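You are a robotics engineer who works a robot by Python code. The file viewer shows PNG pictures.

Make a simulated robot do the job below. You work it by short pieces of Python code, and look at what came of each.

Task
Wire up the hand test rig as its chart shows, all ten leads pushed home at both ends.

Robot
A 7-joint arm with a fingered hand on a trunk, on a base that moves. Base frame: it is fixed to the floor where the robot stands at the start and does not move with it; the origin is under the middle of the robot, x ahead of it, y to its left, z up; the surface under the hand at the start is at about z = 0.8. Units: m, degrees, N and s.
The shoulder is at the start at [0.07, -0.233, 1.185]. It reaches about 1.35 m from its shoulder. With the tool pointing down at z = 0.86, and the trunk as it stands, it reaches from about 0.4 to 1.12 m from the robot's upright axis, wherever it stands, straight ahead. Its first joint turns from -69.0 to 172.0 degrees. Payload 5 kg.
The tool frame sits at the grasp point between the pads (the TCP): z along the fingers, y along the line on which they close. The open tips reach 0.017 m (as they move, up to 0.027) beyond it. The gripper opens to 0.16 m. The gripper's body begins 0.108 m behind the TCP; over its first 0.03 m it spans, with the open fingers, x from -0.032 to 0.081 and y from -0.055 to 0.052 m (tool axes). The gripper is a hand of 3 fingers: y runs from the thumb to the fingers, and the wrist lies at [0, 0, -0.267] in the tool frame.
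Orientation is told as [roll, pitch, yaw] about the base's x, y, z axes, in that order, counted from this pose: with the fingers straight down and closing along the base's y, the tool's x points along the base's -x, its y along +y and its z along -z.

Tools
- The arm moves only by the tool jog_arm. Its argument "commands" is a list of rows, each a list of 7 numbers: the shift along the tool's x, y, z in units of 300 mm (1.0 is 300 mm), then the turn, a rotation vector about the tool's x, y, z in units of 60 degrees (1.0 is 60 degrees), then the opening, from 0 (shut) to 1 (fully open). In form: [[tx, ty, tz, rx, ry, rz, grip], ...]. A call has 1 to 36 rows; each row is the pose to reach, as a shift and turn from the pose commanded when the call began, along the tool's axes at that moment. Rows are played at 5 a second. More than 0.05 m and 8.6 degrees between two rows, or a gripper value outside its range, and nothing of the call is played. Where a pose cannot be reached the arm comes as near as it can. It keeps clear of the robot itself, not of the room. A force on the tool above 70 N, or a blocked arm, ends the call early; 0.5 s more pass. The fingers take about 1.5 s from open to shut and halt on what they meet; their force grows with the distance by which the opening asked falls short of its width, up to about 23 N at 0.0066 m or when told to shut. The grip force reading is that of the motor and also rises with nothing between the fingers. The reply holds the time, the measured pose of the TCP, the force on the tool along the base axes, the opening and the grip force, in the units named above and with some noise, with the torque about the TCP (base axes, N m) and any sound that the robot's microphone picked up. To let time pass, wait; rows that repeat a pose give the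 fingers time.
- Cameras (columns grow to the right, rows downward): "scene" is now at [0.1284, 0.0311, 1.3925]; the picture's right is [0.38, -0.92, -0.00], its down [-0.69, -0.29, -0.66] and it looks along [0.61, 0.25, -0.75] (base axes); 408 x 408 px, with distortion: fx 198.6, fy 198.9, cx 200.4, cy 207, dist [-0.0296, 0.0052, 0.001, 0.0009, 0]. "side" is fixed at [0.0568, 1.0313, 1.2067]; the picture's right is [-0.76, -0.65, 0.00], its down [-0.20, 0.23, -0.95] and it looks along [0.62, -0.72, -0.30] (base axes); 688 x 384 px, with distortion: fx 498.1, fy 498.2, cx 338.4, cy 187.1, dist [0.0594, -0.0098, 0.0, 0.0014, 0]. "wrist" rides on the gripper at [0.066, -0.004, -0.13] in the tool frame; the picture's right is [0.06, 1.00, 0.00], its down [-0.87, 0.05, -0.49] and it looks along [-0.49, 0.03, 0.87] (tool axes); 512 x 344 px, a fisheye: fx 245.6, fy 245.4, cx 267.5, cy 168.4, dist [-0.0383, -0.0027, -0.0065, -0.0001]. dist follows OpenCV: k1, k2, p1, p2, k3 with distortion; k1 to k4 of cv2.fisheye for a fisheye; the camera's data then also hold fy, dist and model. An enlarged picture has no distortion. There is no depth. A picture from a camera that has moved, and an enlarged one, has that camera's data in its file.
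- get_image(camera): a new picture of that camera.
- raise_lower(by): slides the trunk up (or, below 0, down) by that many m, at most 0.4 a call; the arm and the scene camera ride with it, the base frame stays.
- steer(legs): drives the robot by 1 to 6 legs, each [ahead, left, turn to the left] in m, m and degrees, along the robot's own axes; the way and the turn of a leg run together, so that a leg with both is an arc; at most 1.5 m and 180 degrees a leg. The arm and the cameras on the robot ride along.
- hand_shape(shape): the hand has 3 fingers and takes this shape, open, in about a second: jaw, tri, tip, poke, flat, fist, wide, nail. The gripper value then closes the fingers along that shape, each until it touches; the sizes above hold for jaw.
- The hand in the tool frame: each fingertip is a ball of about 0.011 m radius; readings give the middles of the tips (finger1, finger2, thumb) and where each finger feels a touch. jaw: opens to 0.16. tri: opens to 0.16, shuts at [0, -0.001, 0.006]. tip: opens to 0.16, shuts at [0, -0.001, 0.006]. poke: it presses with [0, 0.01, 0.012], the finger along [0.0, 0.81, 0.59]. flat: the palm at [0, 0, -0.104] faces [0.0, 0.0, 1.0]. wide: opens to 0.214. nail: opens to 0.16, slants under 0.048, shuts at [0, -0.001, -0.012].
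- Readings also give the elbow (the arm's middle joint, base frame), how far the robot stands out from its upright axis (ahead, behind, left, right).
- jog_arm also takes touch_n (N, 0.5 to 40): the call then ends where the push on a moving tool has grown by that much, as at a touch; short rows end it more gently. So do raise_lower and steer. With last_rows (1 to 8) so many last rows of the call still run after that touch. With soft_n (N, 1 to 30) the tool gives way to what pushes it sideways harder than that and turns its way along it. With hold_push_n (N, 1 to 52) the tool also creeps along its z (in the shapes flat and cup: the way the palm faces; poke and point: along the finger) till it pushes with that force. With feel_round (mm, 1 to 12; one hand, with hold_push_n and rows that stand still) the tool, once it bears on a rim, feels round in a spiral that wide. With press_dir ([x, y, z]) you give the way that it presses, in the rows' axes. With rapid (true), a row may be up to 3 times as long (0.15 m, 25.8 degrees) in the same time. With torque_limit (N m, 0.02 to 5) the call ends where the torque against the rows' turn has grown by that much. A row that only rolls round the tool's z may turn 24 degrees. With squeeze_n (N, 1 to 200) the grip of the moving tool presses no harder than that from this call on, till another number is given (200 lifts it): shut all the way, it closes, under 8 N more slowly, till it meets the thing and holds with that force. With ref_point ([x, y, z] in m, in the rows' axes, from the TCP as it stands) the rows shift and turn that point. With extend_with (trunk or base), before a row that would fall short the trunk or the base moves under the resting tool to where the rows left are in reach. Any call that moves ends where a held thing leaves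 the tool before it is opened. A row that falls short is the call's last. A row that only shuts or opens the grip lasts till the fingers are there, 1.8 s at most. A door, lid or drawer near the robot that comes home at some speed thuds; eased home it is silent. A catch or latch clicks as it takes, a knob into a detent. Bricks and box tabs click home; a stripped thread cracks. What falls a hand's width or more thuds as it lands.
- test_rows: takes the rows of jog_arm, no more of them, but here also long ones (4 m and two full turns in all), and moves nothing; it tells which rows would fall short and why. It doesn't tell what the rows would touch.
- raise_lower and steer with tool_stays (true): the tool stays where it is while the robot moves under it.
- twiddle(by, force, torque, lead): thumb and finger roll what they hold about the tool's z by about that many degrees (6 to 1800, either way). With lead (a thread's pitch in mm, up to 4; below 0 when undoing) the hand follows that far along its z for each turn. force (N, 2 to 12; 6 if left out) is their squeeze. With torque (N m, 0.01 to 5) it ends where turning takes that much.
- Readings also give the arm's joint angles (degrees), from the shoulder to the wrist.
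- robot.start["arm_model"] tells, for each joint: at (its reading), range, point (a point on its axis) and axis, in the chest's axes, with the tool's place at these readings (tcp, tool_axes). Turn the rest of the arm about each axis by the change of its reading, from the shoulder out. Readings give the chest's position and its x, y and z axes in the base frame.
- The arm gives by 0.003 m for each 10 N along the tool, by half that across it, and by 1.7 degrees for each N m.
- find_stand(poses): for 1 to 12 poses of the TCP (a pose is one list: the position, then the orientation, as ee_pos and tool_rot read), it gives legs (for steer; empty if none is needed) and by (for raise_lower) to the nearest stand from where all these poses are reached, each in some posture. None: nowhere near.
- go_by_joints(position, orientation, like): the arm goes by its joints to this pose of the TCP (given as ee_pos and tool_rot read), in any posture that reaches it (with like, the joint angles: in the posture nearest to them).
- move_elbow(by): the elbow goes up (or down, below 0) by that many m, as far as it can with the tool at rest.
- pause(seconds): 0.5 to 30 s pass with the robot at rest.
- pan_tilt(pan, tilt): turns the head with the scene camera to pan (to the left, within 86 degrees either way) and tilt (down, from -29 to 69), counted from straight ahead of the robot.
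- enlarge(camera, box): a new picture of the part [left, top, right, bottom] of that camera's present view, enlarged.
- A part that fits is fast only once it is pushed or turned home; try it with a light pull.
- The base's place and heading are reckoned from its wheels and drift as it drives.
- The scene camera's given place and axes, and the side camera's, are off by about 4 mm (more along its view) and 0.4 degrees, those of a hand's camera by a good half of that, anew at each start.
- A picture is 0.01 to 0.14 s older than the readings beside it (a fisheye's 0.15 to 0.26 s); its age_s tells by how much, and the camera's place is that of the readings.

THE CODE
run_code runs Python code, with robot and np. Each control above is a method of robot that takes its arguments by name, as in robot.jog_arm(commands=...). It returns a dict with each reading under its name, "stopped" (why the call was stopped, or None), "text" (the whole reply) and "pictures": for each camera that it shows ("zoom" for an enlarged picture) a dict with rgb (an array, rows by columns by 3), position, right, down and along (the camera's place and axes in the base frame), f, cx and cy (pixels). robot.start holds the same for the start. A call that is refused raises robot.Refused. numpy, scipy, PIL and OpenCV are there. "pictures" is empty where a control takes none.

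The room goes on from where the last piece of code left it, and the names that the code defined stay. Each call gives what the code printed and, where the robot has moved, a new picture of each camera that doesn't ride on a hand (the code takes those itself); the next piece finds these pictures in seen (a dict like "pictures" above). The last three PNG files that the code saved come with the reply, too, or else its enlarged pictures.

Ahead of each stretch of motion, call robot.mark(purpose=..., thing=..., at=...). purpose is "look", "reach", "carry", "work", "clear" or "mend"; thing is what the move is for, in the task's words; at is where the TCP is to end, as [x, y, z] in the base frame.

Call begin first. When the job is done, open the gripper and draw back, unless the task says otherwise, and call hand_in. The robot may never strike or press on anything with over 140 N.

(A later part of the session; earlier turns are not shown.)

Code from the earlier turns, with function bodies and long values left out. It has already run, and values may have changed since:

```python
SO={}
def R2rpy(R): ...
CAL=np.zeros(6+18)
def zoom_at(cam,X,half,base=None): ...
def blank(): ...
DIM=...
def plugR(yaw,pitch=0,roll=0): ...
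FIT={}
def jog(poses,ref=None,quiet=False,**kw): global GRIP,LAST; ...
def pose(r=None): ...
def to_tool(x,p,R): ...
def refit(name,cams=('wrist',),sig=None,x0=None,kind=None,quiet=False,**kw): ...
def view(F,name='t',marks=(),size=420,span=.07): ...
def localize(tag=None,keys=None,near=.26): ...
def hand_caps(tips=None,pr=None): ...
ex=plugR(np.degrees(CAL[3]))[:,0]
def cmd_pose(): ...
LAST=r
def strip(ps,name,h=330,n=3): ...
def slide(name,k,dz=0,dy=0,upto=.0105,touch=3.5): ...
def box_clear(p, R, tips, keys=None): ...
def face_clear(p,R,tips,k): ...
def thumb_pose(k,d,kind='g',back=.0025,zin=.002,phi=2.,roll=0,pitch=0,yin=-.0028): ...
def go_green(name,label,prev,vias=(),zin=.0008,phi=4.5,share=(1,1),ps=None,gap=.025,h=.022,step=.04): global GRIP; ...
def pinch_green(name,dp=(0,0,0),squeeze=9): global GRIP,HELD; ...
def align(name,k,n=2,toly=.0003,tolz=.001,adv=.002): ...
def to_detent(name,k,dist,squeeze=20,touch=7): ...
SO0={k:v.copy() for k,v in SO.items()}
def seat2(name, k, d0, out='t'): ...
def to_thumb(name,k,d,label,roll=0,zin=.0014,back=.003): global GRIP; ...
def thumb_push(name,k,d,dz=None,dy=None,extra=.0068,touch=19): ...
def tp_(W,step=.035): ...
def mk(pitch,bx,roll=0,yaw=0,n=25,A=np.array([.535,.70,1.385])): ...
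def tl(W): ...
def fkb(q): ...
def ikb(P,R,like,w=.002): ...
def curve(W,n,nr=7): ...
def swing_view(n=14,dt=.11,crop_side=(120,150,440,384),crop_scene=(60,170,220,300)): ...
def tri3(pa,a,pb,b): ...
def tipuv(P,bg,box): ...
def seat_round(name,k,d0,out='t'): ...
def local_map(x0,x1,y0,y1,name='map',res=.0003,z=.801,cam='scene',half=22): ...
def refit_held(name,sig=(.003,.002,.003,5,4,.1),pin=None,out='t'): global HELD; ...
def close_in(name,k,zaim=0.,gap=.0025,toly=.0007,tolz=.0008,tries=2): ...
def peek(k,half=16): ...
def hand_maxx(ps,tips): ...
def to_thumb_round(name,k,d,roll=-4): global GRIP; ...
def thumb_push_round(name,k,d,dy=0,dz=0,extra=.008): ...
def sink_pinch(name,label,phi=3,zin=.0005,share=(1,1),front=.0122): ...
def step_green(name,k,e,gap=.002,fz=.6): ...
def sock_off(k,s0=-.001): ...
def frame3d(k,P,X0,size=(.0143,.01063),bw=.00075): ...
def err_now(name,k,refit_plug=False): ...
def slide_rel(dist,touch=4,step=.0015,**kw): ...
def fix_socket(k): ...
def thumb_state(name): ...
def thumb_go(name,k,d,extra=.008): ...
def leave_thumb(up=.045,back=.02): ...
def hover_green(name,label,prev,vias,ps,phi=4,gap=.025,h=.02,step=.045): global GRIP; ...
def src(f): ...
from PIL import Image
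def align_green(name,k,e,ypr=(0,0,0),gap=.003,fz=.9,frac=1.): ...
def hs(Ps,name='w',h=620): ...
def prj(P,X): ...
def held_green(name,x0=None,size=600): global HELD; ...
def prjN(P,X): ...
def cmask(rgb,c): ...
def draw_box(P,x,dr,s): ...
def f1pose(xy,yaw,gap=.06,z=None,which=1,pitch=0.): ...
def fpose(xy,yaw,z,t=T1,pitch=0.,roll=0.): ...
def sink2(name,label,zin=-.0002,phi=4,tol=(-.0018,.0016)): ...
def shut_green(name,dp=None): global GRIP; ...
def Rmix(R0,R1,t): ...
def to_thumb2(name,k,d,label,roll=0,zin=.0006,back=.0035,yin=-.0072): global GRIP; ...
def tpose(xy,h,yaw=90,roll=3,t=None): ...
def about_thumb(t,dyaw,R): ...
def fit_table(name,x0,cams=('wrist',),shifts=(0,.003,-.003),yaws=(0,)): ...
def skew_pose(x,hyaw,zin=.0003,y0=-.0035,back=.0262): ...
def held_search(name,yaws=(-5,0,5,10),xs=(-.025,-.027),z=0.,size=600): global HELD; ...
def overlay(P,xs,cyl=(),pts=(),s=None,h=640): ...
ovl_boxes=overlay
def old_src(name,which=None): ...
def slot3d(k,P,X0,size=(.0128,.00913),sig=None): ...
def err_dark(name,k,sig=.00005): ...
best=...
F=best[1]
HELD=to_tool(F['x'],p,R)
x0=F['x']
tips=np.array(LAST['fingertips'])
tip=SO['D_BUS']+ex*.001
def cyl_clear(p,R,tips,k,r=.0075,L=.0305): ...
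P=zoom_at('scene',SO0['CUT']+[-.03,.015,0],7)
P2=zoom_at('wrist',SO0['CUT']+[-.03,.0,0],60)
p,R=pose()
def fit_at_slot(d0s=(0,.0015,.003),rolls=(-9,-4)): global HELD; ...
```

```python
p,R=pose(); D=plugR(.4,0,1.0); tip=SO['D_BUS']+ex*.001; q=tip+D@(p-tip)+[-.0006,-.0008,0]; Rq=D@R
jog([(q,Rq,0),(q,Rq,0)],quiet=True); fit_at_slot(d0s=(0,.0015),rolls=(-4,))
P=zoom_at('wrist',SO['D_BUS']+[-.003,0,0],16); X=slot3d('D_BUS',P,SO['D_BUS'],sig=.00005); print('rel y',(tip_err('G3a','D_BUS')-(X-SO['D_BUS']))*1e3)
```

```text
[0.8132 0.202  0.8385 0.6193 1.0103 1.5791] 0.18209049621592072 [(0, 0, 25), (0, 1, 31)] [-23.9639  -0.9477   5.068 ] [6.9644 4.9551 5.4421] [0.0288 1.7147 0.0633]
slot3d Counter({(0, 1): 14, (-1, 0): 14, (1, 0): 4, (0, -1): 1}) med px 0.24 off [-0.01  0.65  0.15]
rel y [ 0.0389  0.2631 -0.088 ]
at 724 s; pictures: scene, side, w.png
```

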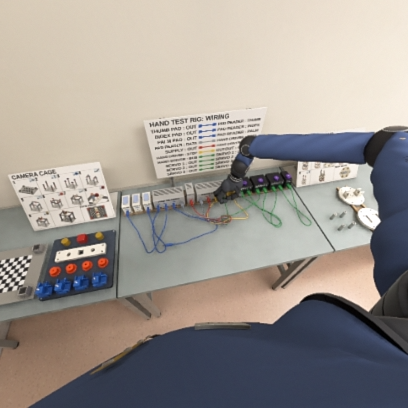

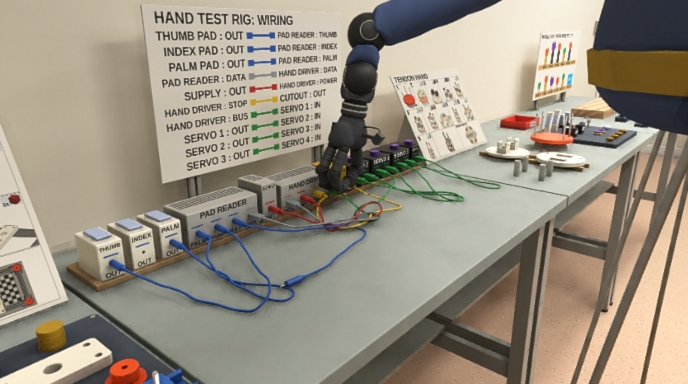

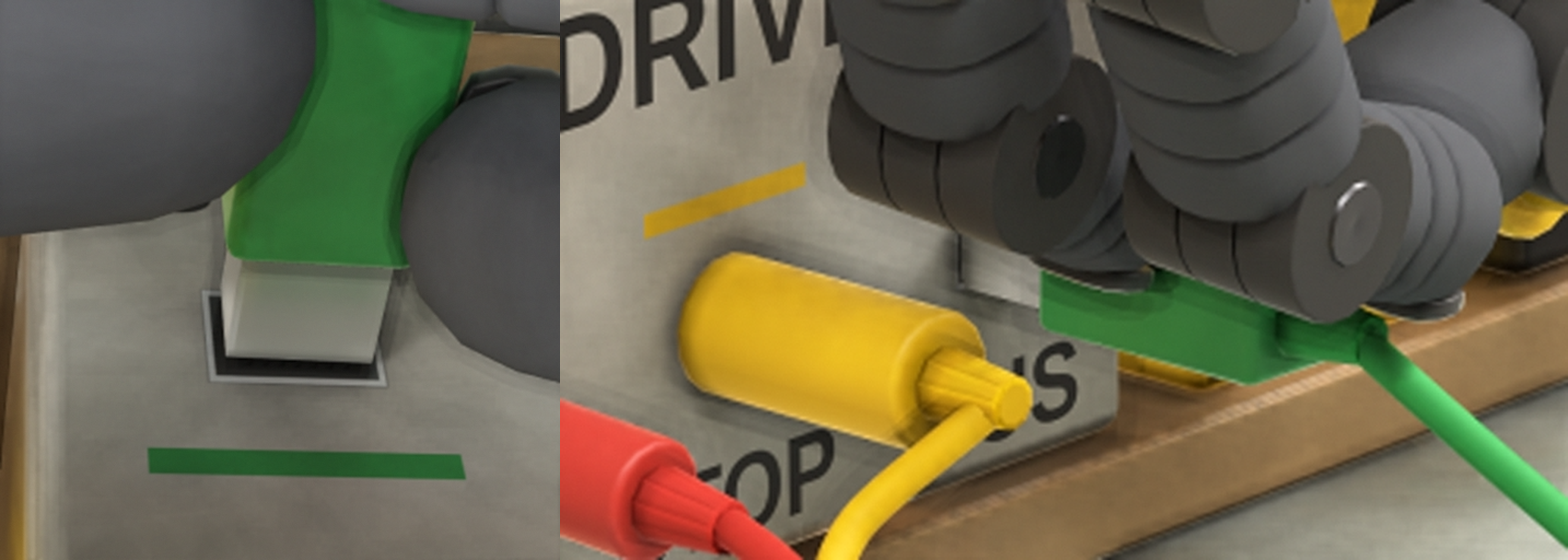

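```python
for n in ['to_detent','slide','fit_at_slot','slot3d','err_dark','seat2','to_thumb2','thumb_state','thumb_push','jog','run']:
    try:
        print(old_src(n)); print('-----')
    except Exception as e:
        print(n,'ERR',e)
blank()
```

```text
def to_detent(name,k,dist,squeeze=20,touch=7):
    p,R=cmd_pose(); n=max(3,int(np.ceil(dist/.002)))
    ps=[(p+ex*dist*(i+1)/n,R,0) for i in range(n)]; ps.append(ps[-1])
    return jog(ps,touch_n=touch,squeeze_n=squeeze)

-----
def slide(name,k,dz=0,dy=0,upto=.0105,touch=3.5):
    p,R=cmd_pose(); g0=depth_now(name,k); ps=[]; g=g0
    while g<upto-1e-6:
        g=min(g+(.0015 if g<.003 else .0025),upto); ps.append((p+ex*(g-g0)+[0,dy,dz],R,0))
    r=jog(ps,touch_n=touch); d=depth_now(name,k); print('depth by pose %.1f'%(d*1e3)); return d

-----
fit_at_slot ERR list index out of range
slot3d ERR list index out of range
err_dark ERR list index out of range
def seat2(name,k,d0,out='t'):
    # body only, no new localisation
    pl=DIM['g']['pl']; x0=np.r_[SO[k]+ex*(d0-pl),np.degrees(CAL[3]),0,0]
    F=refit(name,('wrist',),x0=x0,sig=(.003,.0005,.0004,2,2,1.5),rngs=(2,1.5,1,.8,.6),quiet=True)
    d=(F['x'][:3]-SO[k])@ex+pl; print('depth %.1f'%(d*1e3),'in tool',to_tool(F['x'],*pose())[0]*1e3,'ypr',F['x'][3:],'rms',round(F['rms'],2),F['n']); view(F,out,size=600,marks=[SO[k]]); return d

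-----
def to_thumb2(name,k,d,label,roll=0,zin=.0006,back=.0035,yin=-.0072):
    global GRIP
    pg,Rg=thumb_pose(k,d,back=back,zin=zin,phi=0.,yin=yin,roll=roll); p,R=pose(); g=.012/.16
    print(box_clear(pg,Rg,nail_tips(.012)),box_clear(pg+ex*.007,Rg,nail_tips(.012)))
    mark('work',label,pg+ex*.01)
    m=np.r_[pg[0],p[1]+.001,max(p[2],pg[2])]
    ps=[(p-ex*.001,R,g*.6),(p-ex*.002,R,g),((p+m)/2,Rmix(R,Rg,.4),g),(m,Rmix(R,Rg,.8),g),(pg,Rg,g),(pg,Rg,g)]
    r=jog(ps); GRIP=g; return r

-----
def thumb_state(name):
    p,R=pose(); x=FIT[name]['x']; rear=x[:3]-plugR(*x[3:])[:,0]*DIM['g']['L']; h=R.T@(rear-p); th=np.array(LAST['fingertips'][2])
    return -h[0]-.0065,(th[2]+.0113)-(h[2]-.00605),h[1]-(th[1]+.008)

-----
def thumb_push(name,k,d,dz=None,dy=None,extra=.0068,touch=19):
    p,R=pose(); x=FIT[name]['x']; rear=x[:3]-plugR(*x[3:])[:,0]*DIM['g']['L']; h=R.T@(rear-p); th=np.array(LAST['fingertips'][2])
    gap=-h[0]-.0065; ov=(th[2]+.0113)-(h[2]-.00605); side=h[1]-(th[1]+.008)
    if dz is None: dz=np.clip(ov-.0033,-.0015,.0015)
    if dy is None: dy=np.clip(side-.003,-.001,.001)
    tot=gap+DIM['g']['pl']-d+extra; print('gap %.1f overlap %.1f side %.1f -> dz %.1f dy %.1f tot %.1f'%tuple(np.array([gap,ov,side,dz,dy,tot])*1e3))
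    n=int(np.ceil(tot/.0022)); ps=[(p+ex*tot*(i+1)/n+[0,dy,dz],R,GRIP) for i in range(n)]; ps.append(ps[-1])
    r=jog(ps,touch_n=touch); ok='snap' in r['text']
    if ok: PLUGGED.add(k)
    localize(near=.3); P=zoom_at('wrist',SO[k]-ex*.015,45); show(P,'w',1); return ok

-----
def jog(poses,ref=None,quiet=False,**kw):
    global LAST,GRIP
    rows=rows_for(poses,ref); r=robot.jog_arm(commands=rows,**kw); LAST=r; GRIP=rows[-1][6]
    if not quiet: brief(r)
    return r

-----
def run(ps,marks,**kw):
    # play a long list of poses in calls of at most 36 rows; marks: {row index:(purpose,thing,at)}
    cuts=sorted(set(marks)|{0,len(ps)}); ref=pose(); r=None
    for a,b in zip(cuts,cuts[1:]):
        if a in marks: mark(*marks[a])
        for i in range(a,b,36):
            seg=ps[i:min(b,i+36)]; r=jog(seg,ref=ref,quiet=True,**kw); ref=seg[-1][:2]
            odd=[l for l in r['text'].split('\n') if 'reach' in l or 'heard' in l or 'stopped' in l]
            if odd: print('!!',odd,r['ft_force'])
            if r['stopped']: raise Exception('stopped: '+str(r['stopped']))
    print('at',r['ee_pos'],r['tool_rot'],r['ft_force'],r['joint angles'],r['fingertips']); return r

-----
at 724 s; pictures: z.png
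```

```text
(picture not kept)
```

```python
import inspect,dis
fs=[(n,f) for n,f in globals().items() if inspect.isfunction(f) and f.__module__ in ('__main__',None) or (inspect.isfunction(f) and f.__globals__ is globals())]
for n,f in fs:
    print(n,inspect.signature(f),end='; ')
print()
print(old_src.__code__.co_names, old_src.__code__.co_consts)
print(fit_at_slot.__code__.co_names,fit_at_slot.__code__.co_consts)
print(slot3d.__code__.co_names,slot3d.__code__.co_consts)
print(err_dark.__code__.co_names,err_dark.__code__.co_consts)
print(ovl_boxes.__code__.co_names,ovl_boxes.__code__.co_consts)
print(DIM, SO['D_BUS'],SO0['D_BUS'],CAL)
P=zoom_at('wrist',SO['D_BUS']-ex*.01,40); Q=zoom_at('side',SO['D_BUS']-ex*.015,22); S=zoom_at('scene',SO['D_BUS']-ex*.015,22)
hs([P,Q,S],'a',600)
```

```text
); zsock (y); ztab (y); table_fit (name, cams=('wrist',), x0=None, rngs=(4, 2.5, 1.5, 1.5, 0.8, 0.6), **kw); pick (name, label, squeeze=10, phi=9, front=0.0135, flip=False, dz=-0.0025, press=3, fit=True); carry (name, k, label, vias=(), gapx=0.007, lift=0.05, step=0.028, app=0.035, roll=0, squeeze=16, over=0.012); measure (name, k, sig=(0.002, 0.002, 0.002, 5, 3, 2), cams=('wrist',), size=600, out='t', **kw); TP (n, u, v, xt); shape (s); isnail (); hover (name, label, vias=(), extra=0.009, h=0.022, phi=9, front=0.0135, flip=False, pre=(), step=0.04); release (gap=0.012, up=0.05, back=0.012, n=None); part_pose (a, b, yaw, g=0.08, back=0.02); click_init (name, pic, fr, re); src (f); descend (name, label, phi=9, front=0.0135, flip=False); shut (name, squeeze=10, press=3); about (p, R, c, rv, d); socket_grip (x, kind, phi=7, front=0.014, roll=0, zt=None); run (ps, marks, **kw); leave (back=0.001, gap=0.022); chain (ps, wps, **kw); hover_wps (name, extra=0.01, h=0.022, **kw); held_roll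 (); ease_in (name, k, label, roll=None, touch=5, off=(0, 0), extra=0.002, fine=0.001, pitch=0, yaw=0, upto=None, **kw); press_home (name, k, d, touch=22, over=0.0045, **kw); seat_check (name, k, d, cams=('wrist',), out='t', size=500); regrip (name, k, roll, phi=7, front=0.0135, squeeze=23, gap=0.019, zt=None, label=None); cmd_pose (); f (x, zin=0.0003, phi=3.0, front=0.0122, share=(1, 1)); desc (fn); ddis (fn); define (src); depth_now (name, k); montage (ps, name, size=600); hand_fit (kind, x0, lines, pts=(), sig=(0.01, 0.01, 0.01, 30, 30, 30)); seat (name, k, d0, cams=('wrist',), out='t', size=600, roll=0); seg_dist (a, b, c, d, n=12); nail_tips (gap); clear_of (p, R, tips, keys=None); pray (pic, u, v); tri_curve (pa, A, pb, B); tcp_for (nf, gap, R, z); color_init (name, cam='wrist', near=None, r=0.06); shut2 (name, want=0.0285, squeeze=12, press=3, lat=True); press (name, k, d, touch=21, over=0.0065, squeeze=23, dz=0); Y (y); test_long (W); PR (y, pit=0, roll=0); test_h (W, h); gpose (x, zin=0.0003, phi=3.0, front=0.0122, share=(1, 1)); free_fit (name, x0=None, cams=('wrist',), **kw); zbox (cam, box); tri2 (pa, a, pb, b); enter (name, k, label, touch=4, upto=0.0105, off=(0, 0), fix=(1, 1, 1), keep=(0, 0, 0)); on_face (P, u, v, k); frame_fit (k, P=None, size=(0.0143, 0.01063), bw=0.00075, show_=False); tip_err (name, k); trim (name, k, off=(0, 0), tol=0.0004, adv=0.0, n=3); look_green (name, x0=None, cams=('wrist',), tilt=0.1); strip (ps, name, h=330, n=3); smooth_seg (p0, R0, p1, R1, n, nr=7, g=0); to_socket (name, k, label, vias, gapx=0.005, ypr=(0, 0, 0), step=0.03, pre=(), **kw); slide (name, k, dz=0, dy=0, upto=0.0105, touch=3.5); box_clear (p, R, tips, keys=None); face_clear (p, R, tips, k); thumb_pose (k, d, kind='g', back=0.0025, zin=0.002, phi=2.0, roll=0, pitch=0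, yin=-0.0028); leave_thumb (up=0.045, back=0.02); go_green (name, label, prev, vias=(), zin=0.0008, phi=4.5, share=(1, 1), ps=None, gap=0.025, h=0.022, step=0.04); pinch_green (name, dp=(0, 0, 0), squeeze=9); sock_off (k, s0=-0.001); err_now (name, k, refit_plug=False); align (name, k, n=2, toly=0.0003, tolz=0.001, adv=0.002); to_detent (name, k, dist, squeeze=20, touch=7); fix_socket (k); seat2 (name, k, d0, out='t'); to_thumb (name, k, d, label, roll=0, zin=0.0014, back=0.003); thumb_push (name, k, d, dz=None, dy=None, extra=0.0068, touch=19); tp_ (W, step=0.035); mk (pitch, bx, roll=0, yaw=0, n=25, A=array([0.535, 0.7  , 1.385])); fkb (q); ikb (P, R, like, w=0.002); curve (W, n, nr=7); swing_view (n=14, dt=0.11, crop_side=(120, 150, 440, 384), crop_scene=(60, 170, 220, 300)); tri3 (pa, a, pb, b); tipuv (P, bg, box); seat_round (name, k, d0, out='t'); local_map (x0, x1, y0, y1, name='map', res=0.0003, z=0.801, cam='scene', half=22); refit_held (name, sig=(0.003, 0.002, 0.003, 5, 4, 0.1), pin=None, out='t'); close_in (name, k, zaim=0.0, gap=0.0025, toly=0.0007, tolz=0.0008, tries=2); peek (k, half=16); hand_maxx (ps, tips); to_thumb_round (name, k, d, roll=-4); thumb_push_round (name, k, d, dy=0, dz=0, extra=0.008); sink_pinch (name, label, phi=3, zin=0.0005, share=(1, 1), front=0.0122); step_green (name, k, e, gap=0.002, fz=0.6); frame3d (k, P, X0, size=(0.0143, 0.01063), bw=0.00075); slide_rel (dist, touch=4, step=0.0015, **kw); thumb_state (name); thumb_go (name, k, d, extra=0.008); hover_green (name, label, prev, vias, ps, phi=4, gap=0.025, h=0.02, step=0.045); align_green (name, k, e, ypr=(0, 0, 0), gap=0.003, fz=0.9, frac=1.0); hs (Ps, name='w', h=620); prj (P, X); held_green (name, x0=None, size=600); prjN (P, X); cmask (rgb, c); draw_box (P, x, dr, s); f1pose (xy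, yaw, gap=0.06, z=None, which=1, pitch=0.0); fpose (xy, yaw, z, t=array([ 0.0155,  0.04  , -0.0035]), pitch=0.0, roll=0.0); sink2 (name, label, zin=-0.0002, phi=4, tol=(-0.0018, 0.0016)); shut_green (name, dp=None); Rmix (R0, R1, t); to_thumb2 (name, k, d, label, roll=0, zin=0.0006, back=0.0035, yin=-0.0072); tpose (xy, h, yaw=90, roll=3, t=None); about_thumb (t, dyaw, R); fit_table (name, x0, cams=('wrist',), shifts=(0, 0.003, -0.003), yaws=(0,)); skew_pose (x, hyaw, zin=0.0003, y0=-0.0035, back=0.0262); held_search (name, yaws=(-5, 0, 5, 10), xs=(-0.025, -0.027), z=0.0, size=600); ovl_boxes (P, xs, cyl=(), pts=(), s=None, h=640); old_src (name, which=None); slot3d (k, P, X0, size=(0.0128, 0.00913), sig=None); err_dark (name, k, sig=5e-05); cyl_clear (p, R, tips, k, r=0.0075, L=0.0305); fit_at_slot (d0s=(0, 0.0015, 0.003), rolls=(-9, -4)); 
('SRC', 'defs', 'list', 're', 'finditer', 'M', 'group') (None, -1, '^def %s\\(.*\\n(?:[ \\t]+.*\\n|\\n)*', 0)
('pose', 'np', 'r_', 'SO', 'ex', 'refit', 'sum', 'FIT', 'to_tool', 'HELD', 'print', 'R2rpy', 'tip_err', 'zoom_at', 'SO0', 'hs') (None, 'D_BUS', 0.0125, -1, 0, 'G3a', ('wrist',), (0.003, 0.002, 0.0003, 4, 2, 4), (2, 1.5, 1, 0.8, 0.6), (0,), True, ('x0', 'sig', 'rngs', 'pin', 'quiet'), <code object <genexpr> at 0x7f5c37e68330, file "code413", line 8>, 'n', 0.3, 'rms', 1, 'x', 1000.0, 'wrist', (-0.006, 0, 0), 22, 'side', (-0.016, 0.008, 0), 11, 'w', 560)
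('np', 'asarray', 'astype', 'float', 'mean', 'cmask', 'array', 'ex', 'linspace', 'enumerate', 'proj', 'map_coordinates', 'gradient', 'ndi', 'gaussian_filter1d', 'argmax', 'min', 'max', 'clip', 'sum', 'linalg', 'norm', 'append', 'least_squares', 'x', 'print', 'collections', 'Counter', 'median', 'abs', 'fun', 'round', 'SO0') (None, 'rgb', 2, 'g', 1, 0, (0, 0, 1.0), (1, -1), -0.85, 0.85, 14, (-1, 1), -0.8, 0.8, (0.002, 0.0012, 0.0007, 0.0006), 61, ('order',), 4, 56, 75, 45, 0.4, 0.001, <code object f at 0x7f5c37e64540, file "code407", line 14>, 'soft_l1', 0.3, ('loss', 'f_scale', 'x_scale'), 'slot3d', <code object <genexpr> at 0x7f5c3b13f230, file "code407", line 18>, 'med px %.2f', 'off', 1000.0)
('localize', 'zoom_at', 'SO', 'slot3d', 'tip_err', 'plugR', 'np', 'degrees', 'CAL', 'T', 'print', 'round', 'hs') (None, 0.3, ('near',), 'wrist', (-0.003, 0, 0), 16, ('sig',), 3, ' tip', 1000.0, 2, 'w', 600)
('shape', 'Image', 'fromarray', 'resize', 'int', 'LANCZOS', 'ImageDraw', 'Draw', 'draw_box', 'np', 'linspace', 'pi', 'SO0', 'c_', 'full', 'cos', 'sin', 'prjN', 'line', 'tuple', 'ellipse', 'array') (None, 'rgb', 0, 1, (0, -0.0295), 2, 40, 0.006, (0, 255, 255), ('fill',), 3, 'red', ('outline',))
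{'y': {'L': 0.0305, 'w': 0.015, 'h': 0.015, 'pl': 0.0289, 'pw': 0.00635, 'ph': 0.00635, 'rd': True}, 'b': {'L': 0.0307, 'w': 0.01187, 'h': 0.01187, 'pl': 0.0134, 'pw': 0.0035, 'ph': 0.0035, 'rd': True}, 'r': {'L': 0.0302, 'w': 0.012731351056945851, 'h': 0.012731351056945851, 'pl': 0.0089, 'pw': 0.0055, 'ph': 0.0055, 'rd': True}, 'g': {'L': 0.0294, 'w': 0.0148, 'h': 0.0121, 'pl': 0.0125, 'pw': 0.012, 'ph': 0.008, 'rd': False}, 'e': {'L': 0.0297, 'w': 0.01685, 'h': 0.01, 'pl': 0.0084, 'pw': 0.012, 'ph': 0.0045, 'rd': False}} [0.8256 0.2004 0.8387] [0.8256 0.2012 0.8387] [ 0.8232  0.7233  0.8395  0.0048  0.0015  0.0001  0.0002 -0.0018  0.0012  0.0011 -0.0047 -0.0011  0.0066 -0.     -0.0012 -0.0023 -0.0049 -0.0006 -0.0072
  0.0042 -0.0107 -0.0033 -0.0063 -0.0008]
at 724 s; pictures: none, as the robot has not moved
```

```python
print(old_src('hs')); print(old_src('show')); print(old_src('blank')); print(old_src('zoom_at'))
import os
hs([P,Q,S],'w',600)
```

```text
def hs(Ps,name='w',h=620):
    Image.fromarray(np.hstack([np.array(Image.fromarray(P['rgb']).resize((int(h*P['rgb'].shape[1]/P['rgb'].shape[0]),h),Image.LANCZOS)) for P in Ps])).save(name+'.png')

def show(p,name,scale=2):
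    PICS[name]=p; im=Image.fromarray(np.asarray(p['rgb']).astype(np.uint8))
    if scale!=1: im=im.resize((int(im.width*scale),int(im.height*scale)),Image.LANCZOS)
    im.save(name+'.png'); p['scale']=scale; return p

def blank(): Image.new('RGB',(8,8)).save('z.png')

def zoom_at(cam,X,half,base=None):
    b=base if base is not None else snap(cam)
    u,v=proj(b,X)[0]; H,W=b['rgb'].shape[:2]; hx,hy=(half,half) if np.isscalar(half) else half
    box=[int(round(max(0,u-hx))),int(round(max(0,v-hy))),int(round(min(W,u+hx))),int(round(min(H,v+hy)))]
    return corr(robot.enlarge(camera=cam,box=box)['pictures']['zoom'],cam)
at 724 s; pictures: none, as the robot has not moved
```

```python
print(os.getcwd(), [ (f,os.path.getsize(f)) for f in ['w.png','a.png','z.png'] if os.path.exists(f)])
hs([P,Q],'w',560)
```

```text
/workdir/runs/start0 [('w.png', 1404184), ('a.png', 1404184), ('z.png', 69)]
at 724 s; pictures: w.png
```

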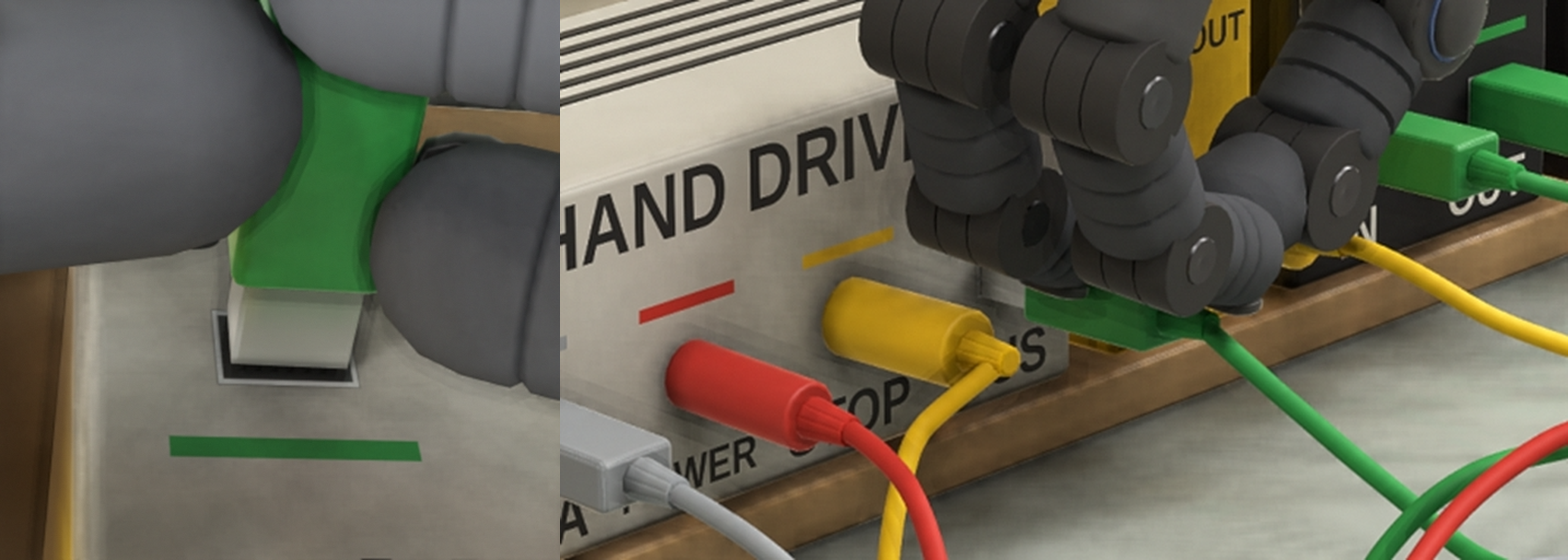

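```python
print(old_src('cmd_pose')); print(old_src('rows_for')); print(old_src('brief'))
p,R=cmd_pose(); p0s=pose()[0].copy()
ps=[(p+ex*d+[0,-.0003,.0002],R,0) for d in (.0008,.002,.0035,.005,.0062)]; ps.append(ps[-1])
r=jog(ps,touch_n=4,squeeze_n=8); print((pose()[0]-p0s)*1e3)
P=zoom_at('wrist',SO['D_BUS']-ex*.006,24); Q=zoom_at('side',SO['D_BUS']+[-.016,.008,0],11); hs([P,Q],'w',560)
```

```text
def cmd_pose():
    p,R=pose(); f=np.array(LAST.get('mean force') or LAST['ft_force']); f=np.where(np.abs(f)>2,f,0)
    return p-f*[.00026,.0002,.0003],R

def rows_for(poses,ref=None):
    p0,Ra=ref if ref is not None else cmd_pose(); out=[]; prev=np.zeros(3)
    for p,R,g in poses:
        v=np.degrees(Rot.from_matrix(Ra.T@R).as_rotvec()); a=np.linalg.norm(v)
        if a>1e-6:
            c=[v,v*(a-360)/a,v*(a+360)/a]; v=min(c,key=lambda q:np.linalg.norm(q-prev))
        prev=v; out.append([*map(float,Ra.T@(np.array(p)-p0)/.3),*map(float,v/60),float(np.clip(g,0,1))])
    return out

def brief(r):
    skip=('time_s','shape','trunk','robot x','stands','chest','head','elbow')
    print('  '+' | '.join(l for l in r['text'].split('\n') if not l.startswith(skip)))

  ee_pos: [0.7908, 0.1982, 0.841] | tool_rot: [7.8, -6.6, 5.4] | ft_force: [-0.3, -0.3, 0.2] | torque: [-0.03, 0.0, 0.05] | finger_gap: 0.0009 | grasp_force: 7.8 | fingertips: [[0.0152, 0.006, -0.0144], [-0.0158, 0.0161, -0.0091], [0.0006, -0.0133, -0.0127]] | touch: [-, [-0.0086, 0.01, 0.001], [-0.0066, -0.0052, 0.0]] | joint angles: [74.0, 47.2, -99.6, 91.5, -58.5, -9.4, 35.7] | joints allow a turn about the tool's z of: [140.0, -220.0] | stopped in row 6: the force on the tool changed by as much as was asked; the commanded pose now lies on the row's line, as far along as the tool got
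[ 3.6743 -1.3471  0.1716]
at 726 s; pictures: scene, side, w.png
```

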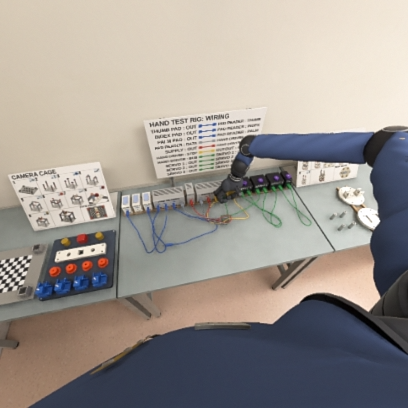

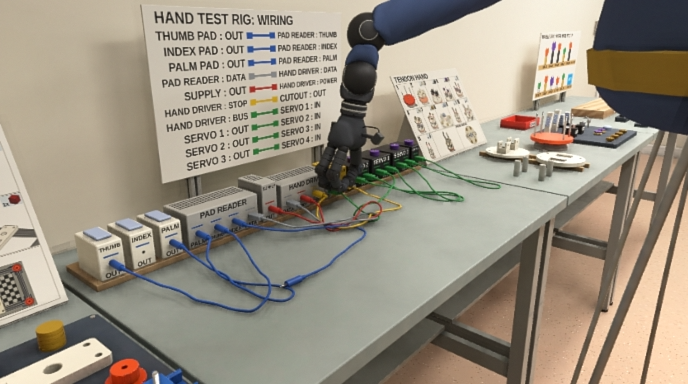

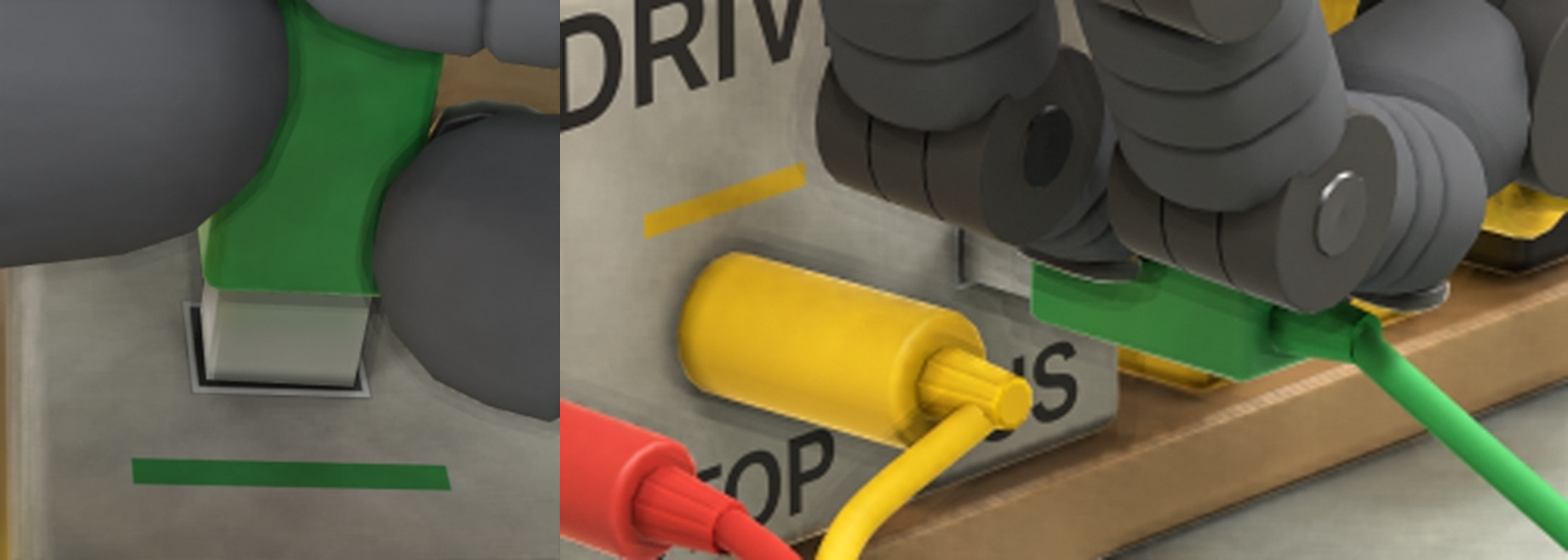

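```python
fit_at_slot()
print(r['text'])
localize(near=.3); P=zoom_at('wrist',SO['D_BUS']-ex*.003,16)
X=slot3d('D_BUS',P,SO0['D_BUS'],sig=.00005); print(X)
F=FIT['G3a']; print(F['x'], F['n'], F['rms'])
```

```text
[0.8164 0.201  0.8384 1.6833 0.6614 1.8837] 0.15231651745666214 [(0, 0, 30), (0, 1, 30)] [-23.5449  -0.672    5.3289] [6.489  5.4504 4.5148] [ 3.2754  0.8849 -0.1087]
time_s: 725.5
ee_pos: [0.7908, 0.1982, 0.841]
tool_rot: [7.8, -6.6, 5.4]
ft_force: [-0.3, -0.3, 0.2]
torque: [-0.03, 0.0, 0.05]
finger_gap: 0.0009
grasp_force: 7.8
shape: nail
fingertips: [[0.0152, 0.006, -0.0144], [-0.0158, 0.0161, -0.0091], [0.0006, -0.0133, -0.0127]]
touch: [-, [-0.0086, 0.01, 0.001], [-0.0066, -0.0052, 0.0]]
joint angles: [74.0, 47.2, -99.6, 91.5, -58.5, -9.4, 35.7]
elbow: [0.4703, -0.1287, 1.3584]
joints allow a turn about the tool's z of: [140.0, -220.0]
trunk travel left (down, up): [-0.867, 0.073]
robot x, y, heading: [-0.0003, 0.4931, 0.0]
stands out: [0.828, 0.28, 0.28, 0.717]
chest position: [0.011, 0.485, 1.4772]
chest axes: [[1.0, 0.0041, -0.0046], [-0.004, 1.0, 0.0046], [0.0046, -0.0046, 1.0]]
head pan, tilt: [-11.9, 52.0]
stopped in row 6: the force on the tool changed by as much as was asked; the commanded pose now lies on the row's line, as far along as the tool got
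no sockets seen
slot3d Counter({(0, 1): 14, (-1, 0): 14, (1, 0): 3}) med px 0.12 off [ 0.   -0.64  1.4 ]
[0.8256 0.2006 0.8401]
[0.8164 0.201  0.8384 1.6833 0.6614 1.8837] [(0, 0, 30), (0, 1, 30)] 0.15231651745666214
at 726 s; pictures: w.png
```

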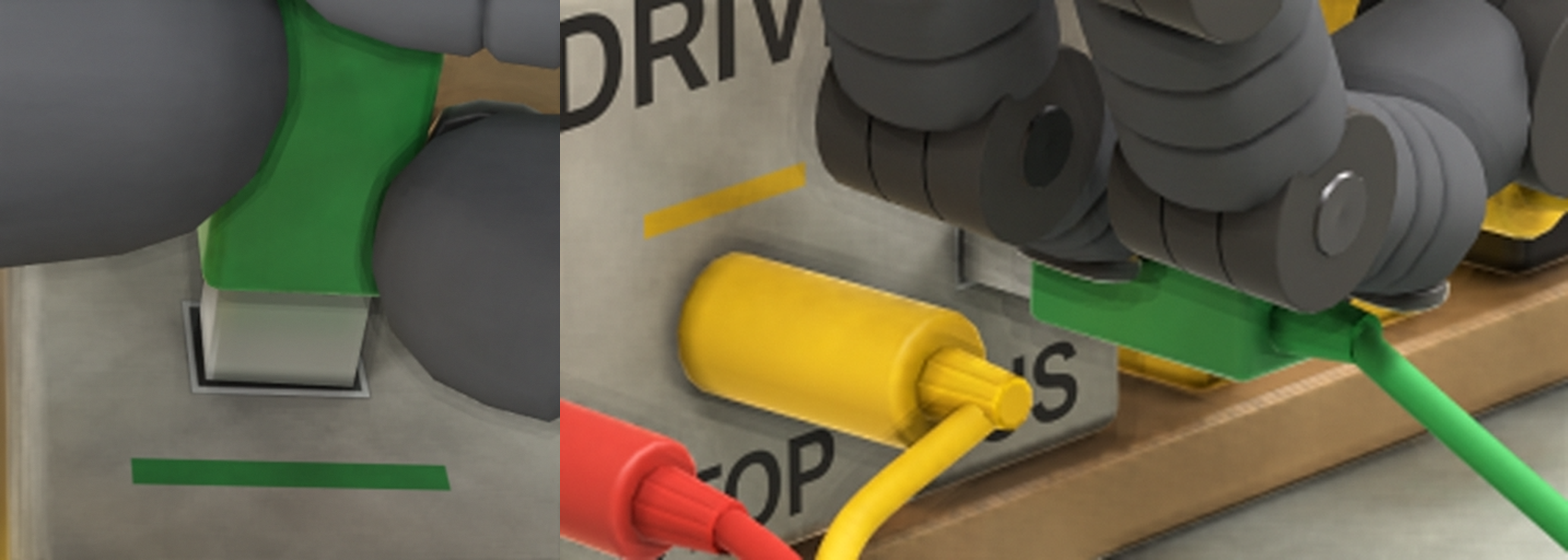

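```python
p0s=pose()[0].copy()
r=to_detent('G3a','D_BUS',.0045,squeeze=15,touch=7); print((pose()[0]-p0s)*1e3)
fit_at_slot(d0s=(.003,.0045,.006),rolls=(-4,0))
```

```text
ee_pos: [0.7931, 0.1984, 0.8413] | tool_rot: [7.8, -6.6, 5.3] | ft_force: [0.4, 0.8, -0.3] | torque: [-0.01, 0.01, -0.02] | finger_gap: 0.0 | grasp_force: 14.9 | fingertips: [[0.0149, 0.003, -0.0151], [-0.0147, 0.0177, -0.0096], [0.0004, -0.0118, -0.0126]] | touch: [-, [-0.0097, 0.0111, 0.0009], [-0.0064, -0.0038, -0.0022]] | joint angles: [74.0, 47.1, -99.5, 91.1, -58.6, -9.3, 35.5] | joints allow a turn about the tool's z of: [140.0, -220.0] | stopped in row 4: the force on the tool changed by as much as was asked; the commanded pose now lies on the row's line, as far along as the tool got
[ 1.585  -0.0503  0.1778]
[ 0.8171  0.2014  0.8386  4.2389 -7.0258  1.8693] 0.2686775140665939 [(0, 0, 24), (0, 1, 26)] [-22.7187  -0.0563   5.3481] [ 6.434  13.4116  2.9971] [ 3.8645  1.8808 -1.6449]
at 727 s; pictures: scene, side, w.png
```

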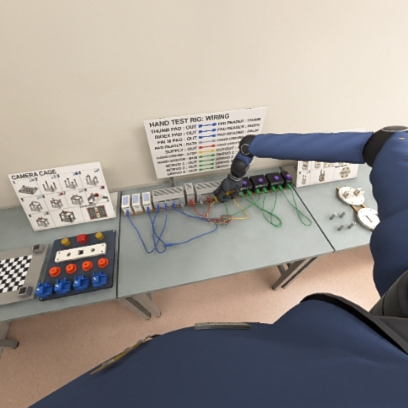

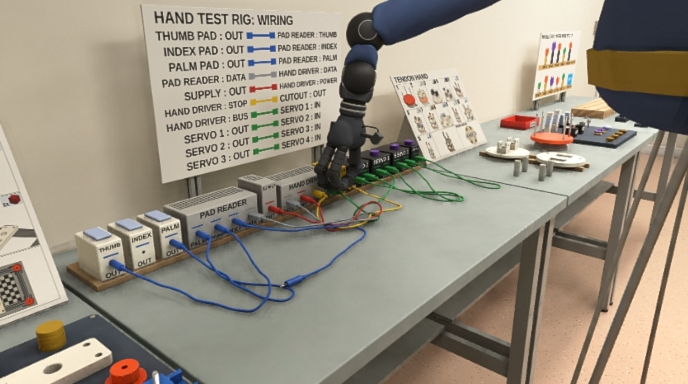

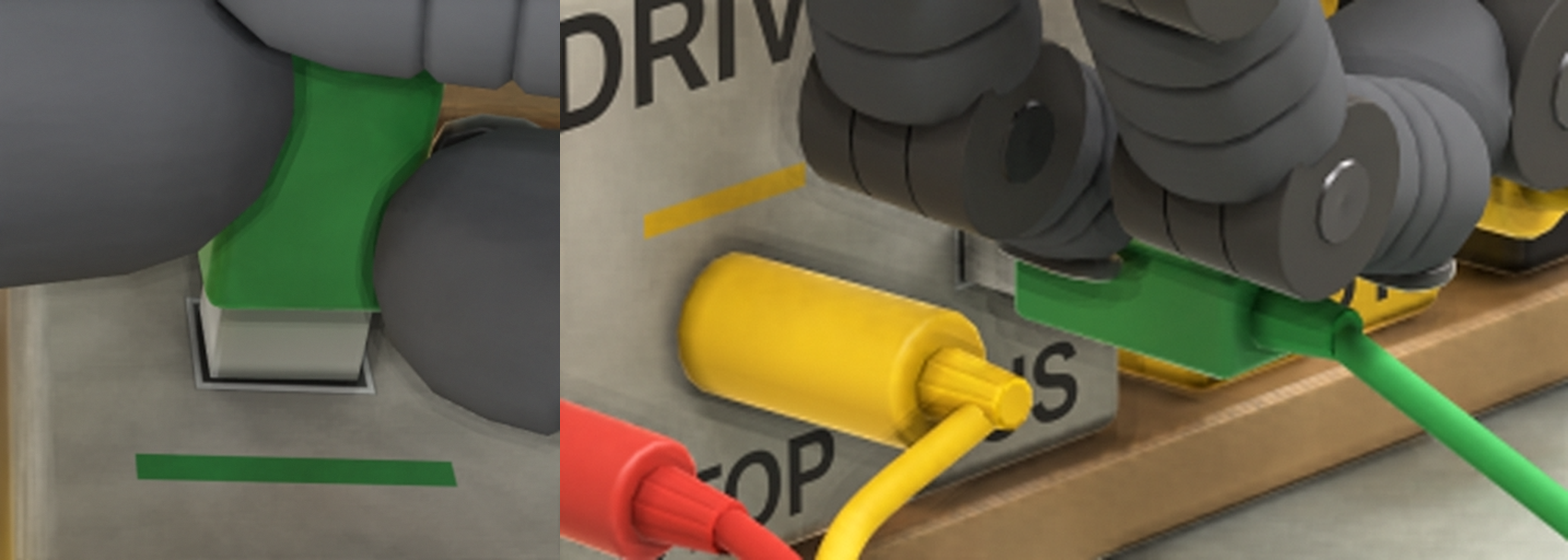

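```python
print(old_src('thumb_pose')); print(old_src('nail_tips')); print(old_src('box_clear'))
k='D_BUS'; name='G3a'
for d0 in (.0045,.0055,.0065):
    d=seat2(name,k,d0)
    print(FIT[name]['x'])
x=FIT[name]['x']
P=zoom_at('wrist',SO['D_BUS']-ex*.012,30); Q=zoom_at('side',SO['D_BUS']+[-.016,.008,0],11)
xs=[np.r_[SO[k]+ex*(.0054-.0125),0,0,0]]
Image.fromarray(np.hstack([ovl_boxes(P,xs,h=500),ovl_boxes(Q,xs,h=500)])).save('w.png')
```

```text
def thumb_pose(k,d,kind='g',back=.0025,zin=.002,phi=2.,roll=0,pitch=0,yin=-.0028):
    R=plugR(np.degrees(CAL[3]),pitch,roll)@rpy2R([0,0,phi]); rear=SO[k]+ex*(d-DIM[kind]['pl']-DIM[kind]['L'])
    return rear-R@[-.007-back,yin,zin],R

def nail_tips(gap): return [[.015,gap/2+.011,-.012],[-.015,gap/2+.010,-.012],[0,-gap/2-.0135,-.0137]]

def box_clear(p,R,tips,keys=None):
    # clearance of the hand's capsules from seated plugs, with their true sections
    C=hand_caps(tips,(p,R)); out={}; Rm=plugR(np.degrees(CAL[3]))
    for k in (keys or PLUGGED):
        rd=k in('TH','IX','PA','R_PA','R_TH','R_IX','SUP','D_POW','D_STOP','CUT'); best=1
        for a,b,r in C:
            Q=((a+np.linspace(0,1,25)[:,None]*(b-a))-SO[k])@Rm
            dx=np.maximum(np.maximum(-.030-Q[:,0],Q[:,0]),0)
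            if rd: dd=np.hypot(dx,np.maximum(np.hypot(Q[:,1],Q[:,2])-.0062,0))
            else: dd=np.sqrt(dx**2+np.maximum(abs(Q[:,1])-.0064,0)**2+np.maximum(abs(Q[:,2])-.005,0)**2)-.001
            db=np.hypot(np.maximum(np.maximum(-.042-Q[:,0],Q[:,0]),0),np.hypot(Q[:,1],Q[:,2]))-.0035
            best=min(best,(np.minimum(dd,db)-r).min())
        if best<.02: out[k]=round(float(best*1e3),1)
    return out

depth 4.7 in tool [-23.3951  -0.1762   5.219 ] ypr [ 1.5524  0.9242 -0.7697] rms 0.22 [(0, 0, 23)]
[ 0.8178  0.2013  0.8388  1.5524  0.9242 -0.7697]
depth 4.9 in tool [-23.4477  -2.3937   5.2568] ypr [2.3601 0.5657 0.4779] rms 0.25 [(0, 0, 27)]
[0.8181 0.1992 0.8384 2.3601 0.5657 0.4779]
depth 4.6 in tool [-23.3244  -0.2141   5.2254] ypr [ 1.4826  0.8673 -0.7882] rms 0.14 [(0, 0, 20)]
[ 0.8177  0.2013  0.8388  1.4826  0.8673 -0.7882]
at 727 s; pictures: t.png, w.png
```

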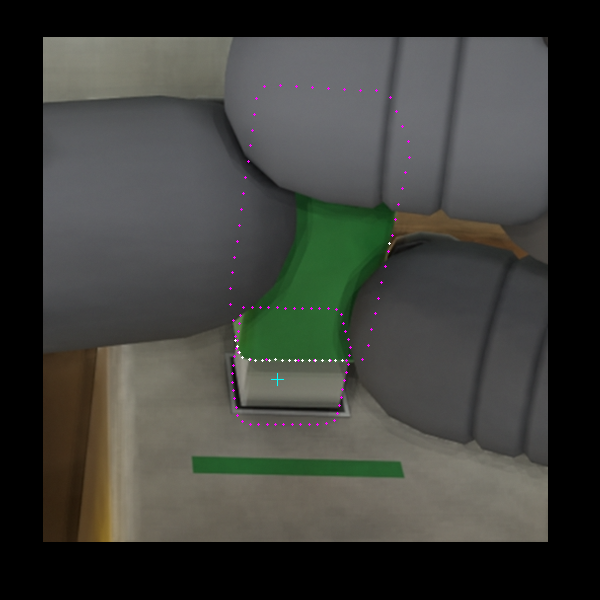

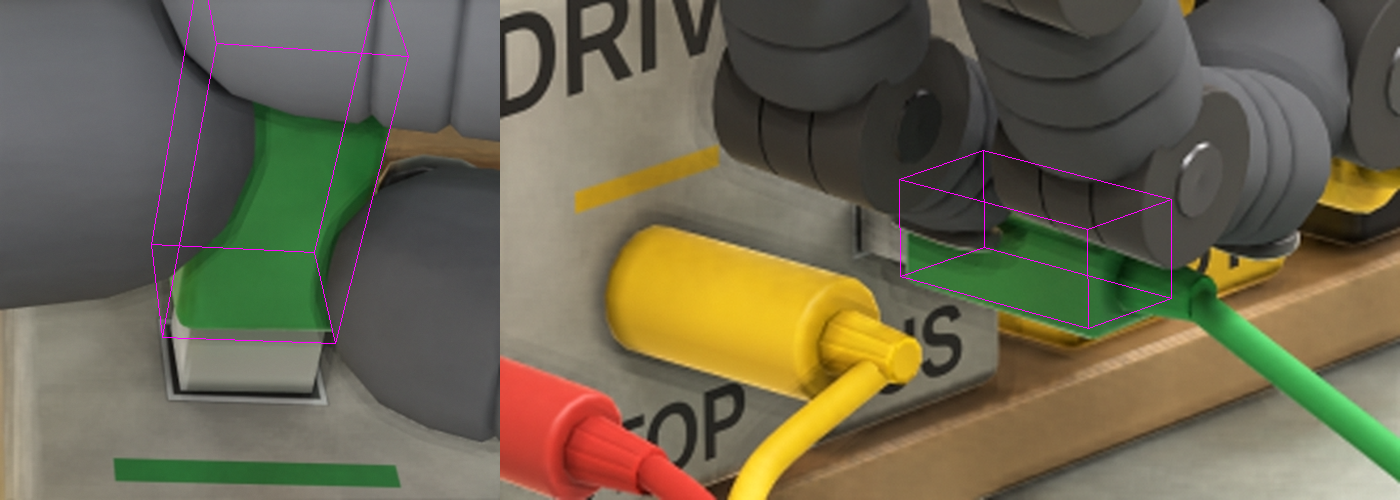

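```python
p0s=pose()[0].copy(); p,R=cmd_pose()
ps=[(p+ex*d+[0,0,.0005],R,0) for d in (.0015,.003,.0045)]; ps.append(ps[-1])
r=jog(ps,touch_n=9,squeeze_n=18); print((pose()[0]-p0s)*1e3)
for d0 in (.005,.0065):
    d=seat2(name,k,d0)
P=zoom_at('wrist',SO['D_BUS']-ex*.012,30); Q=zoom_at('side',SO['D_BUS']+[-.016,.008,0],11)
xs=[np.r_[SO[k]+ex*(d-.0125),0,0,0]]
Image.fromarray(np.hstack([ovl_boxes(P,xs,h=500),ovl_boxes(Q,xs,h=500)])).save('w.png')
```

```text
ee_pos: [0.7959, 0.1988, 0.8414] | tool_rot: [8.0, -6.6, 5.4] | ft_force: [-5.8, 1.0, 2.4] | torque: [-0.07, 0.01, 0.04] | finger_gap: 0.0 | grasp_force: 18.0 | fingertips: [[0.0159, 0.0011, -0.0153], [-0.0147, 0.0177, -0.0096], [0.0004, -0.0118, -0.0126]] | touch: [-, [-0.0092, 0.0113, 0.0008], [-0.0056, -0.0041, -0.0017]] | joint angles: [74.0, 46.8, -99.4, 90.5, -58.7, -8.9, 35.2] | joints allow a turn about the tool's z of: [140.0, -220.0]
[ 1.7155 -1.4618  0.5344]
depth 6.7 in tool [-23.678   -0.034    5.8869] ypr [ 2.3492  0.701  -0.59  ] rms 0.16 [(0, 0, 22)]
depth 6.7 in tool [-23.7188  -0.037    5.8913] ypr [ 2.2315  0.5985 -0.6936] rms 0.13 [(0, 0, 21)]
at 728 s; pictures: scene, side, t.png, w.png
```

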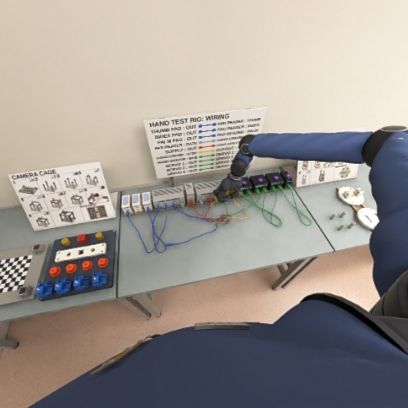

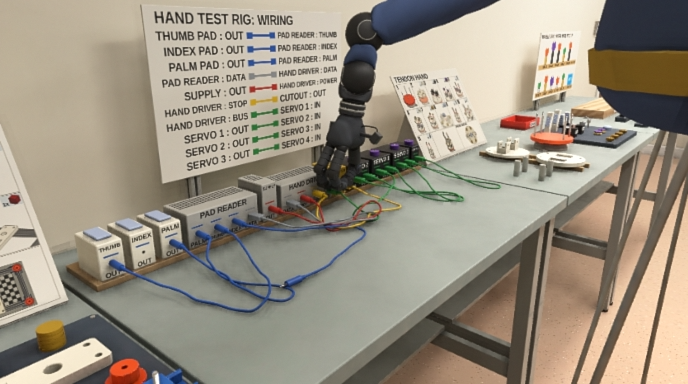

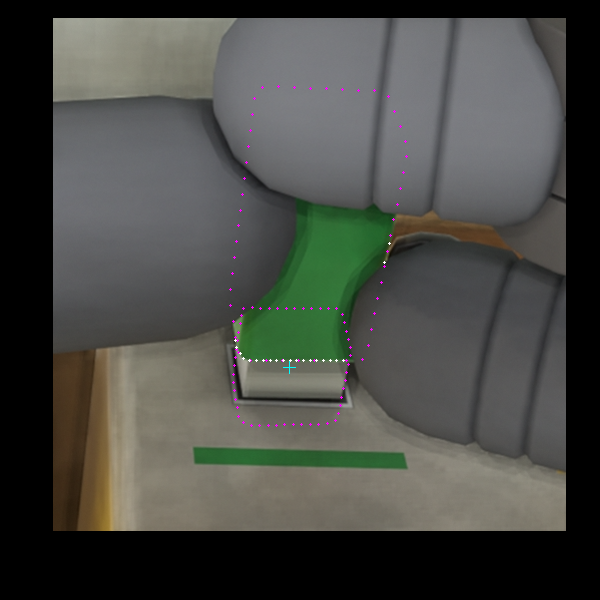

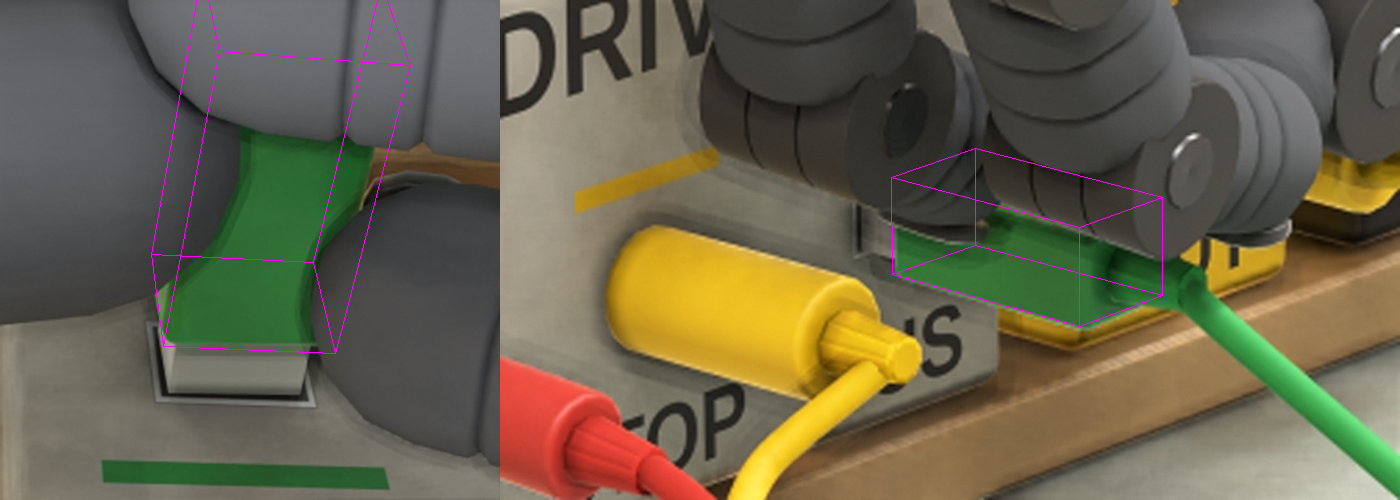

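```python
d=.0065
p,R=pose()
print('now',cyl_clear(p,R,LAST['fingertips'],'D_STOP'),cyl_clear(p,R,LAST['fingertips'],'CUT'))
for g in (.008,.012):
  print('open here',g,cyl_clear(p,R,nail_tips(g),'D_STOP'),cyl_clear(p,R,nail_tips(g),'CUT'))
for roll in (0,2,4,6):
    for yin in (-.0072,):
        pg,Rg=thumb_pose(k,d,back=.0035,zin=.0006,phi=0.,yin=yin,roll=roll)
        out=[]
        for s in (0,.005,.0095):
            out.append((cyl_clear(pg+ex*s,Rg,nail_tips(.012),'D_STOP'),cyl_clear(pg+ex*s,Rg,nail_tips(.012),'CUT')))
        print(roll,yin,pg,out)
print(old_src('hand_caps'))
blank()
```

```text
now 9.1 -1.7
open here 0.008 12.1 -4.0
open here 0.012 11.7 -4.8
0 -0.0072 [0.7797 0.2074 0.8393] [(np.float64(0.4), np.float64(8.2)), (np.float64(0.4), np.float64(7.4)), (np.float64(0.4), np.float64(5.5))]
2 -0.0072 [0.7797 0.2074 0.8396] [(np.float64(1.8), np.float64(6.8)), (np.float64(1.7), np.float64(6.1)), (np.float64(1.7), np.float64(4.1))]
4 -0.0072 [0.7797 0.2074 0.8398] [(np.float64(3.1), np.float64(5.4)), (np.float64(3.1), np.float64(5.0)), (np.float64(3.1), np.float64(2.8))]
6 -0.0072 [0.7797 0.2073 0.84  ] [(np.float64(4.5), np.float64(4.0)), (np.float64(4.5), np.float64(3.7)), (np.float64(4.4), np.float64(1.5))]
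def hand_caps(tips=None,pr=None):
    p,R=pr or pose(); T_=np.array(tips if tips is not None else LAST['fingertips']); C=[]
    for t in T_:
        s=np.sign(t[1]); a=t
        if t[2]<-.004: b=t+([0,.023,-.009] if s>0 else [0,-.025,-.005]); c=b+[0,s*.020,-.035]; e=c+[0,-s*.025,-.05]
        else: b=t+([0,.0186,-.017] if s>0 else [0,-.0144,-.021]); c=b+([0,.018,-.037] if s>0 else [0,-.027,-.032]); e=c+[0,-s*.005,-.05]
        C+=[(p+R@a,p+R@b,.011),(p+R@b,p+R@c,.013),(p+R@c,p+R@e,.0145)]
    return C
at 728 s; pictures: z.png
```

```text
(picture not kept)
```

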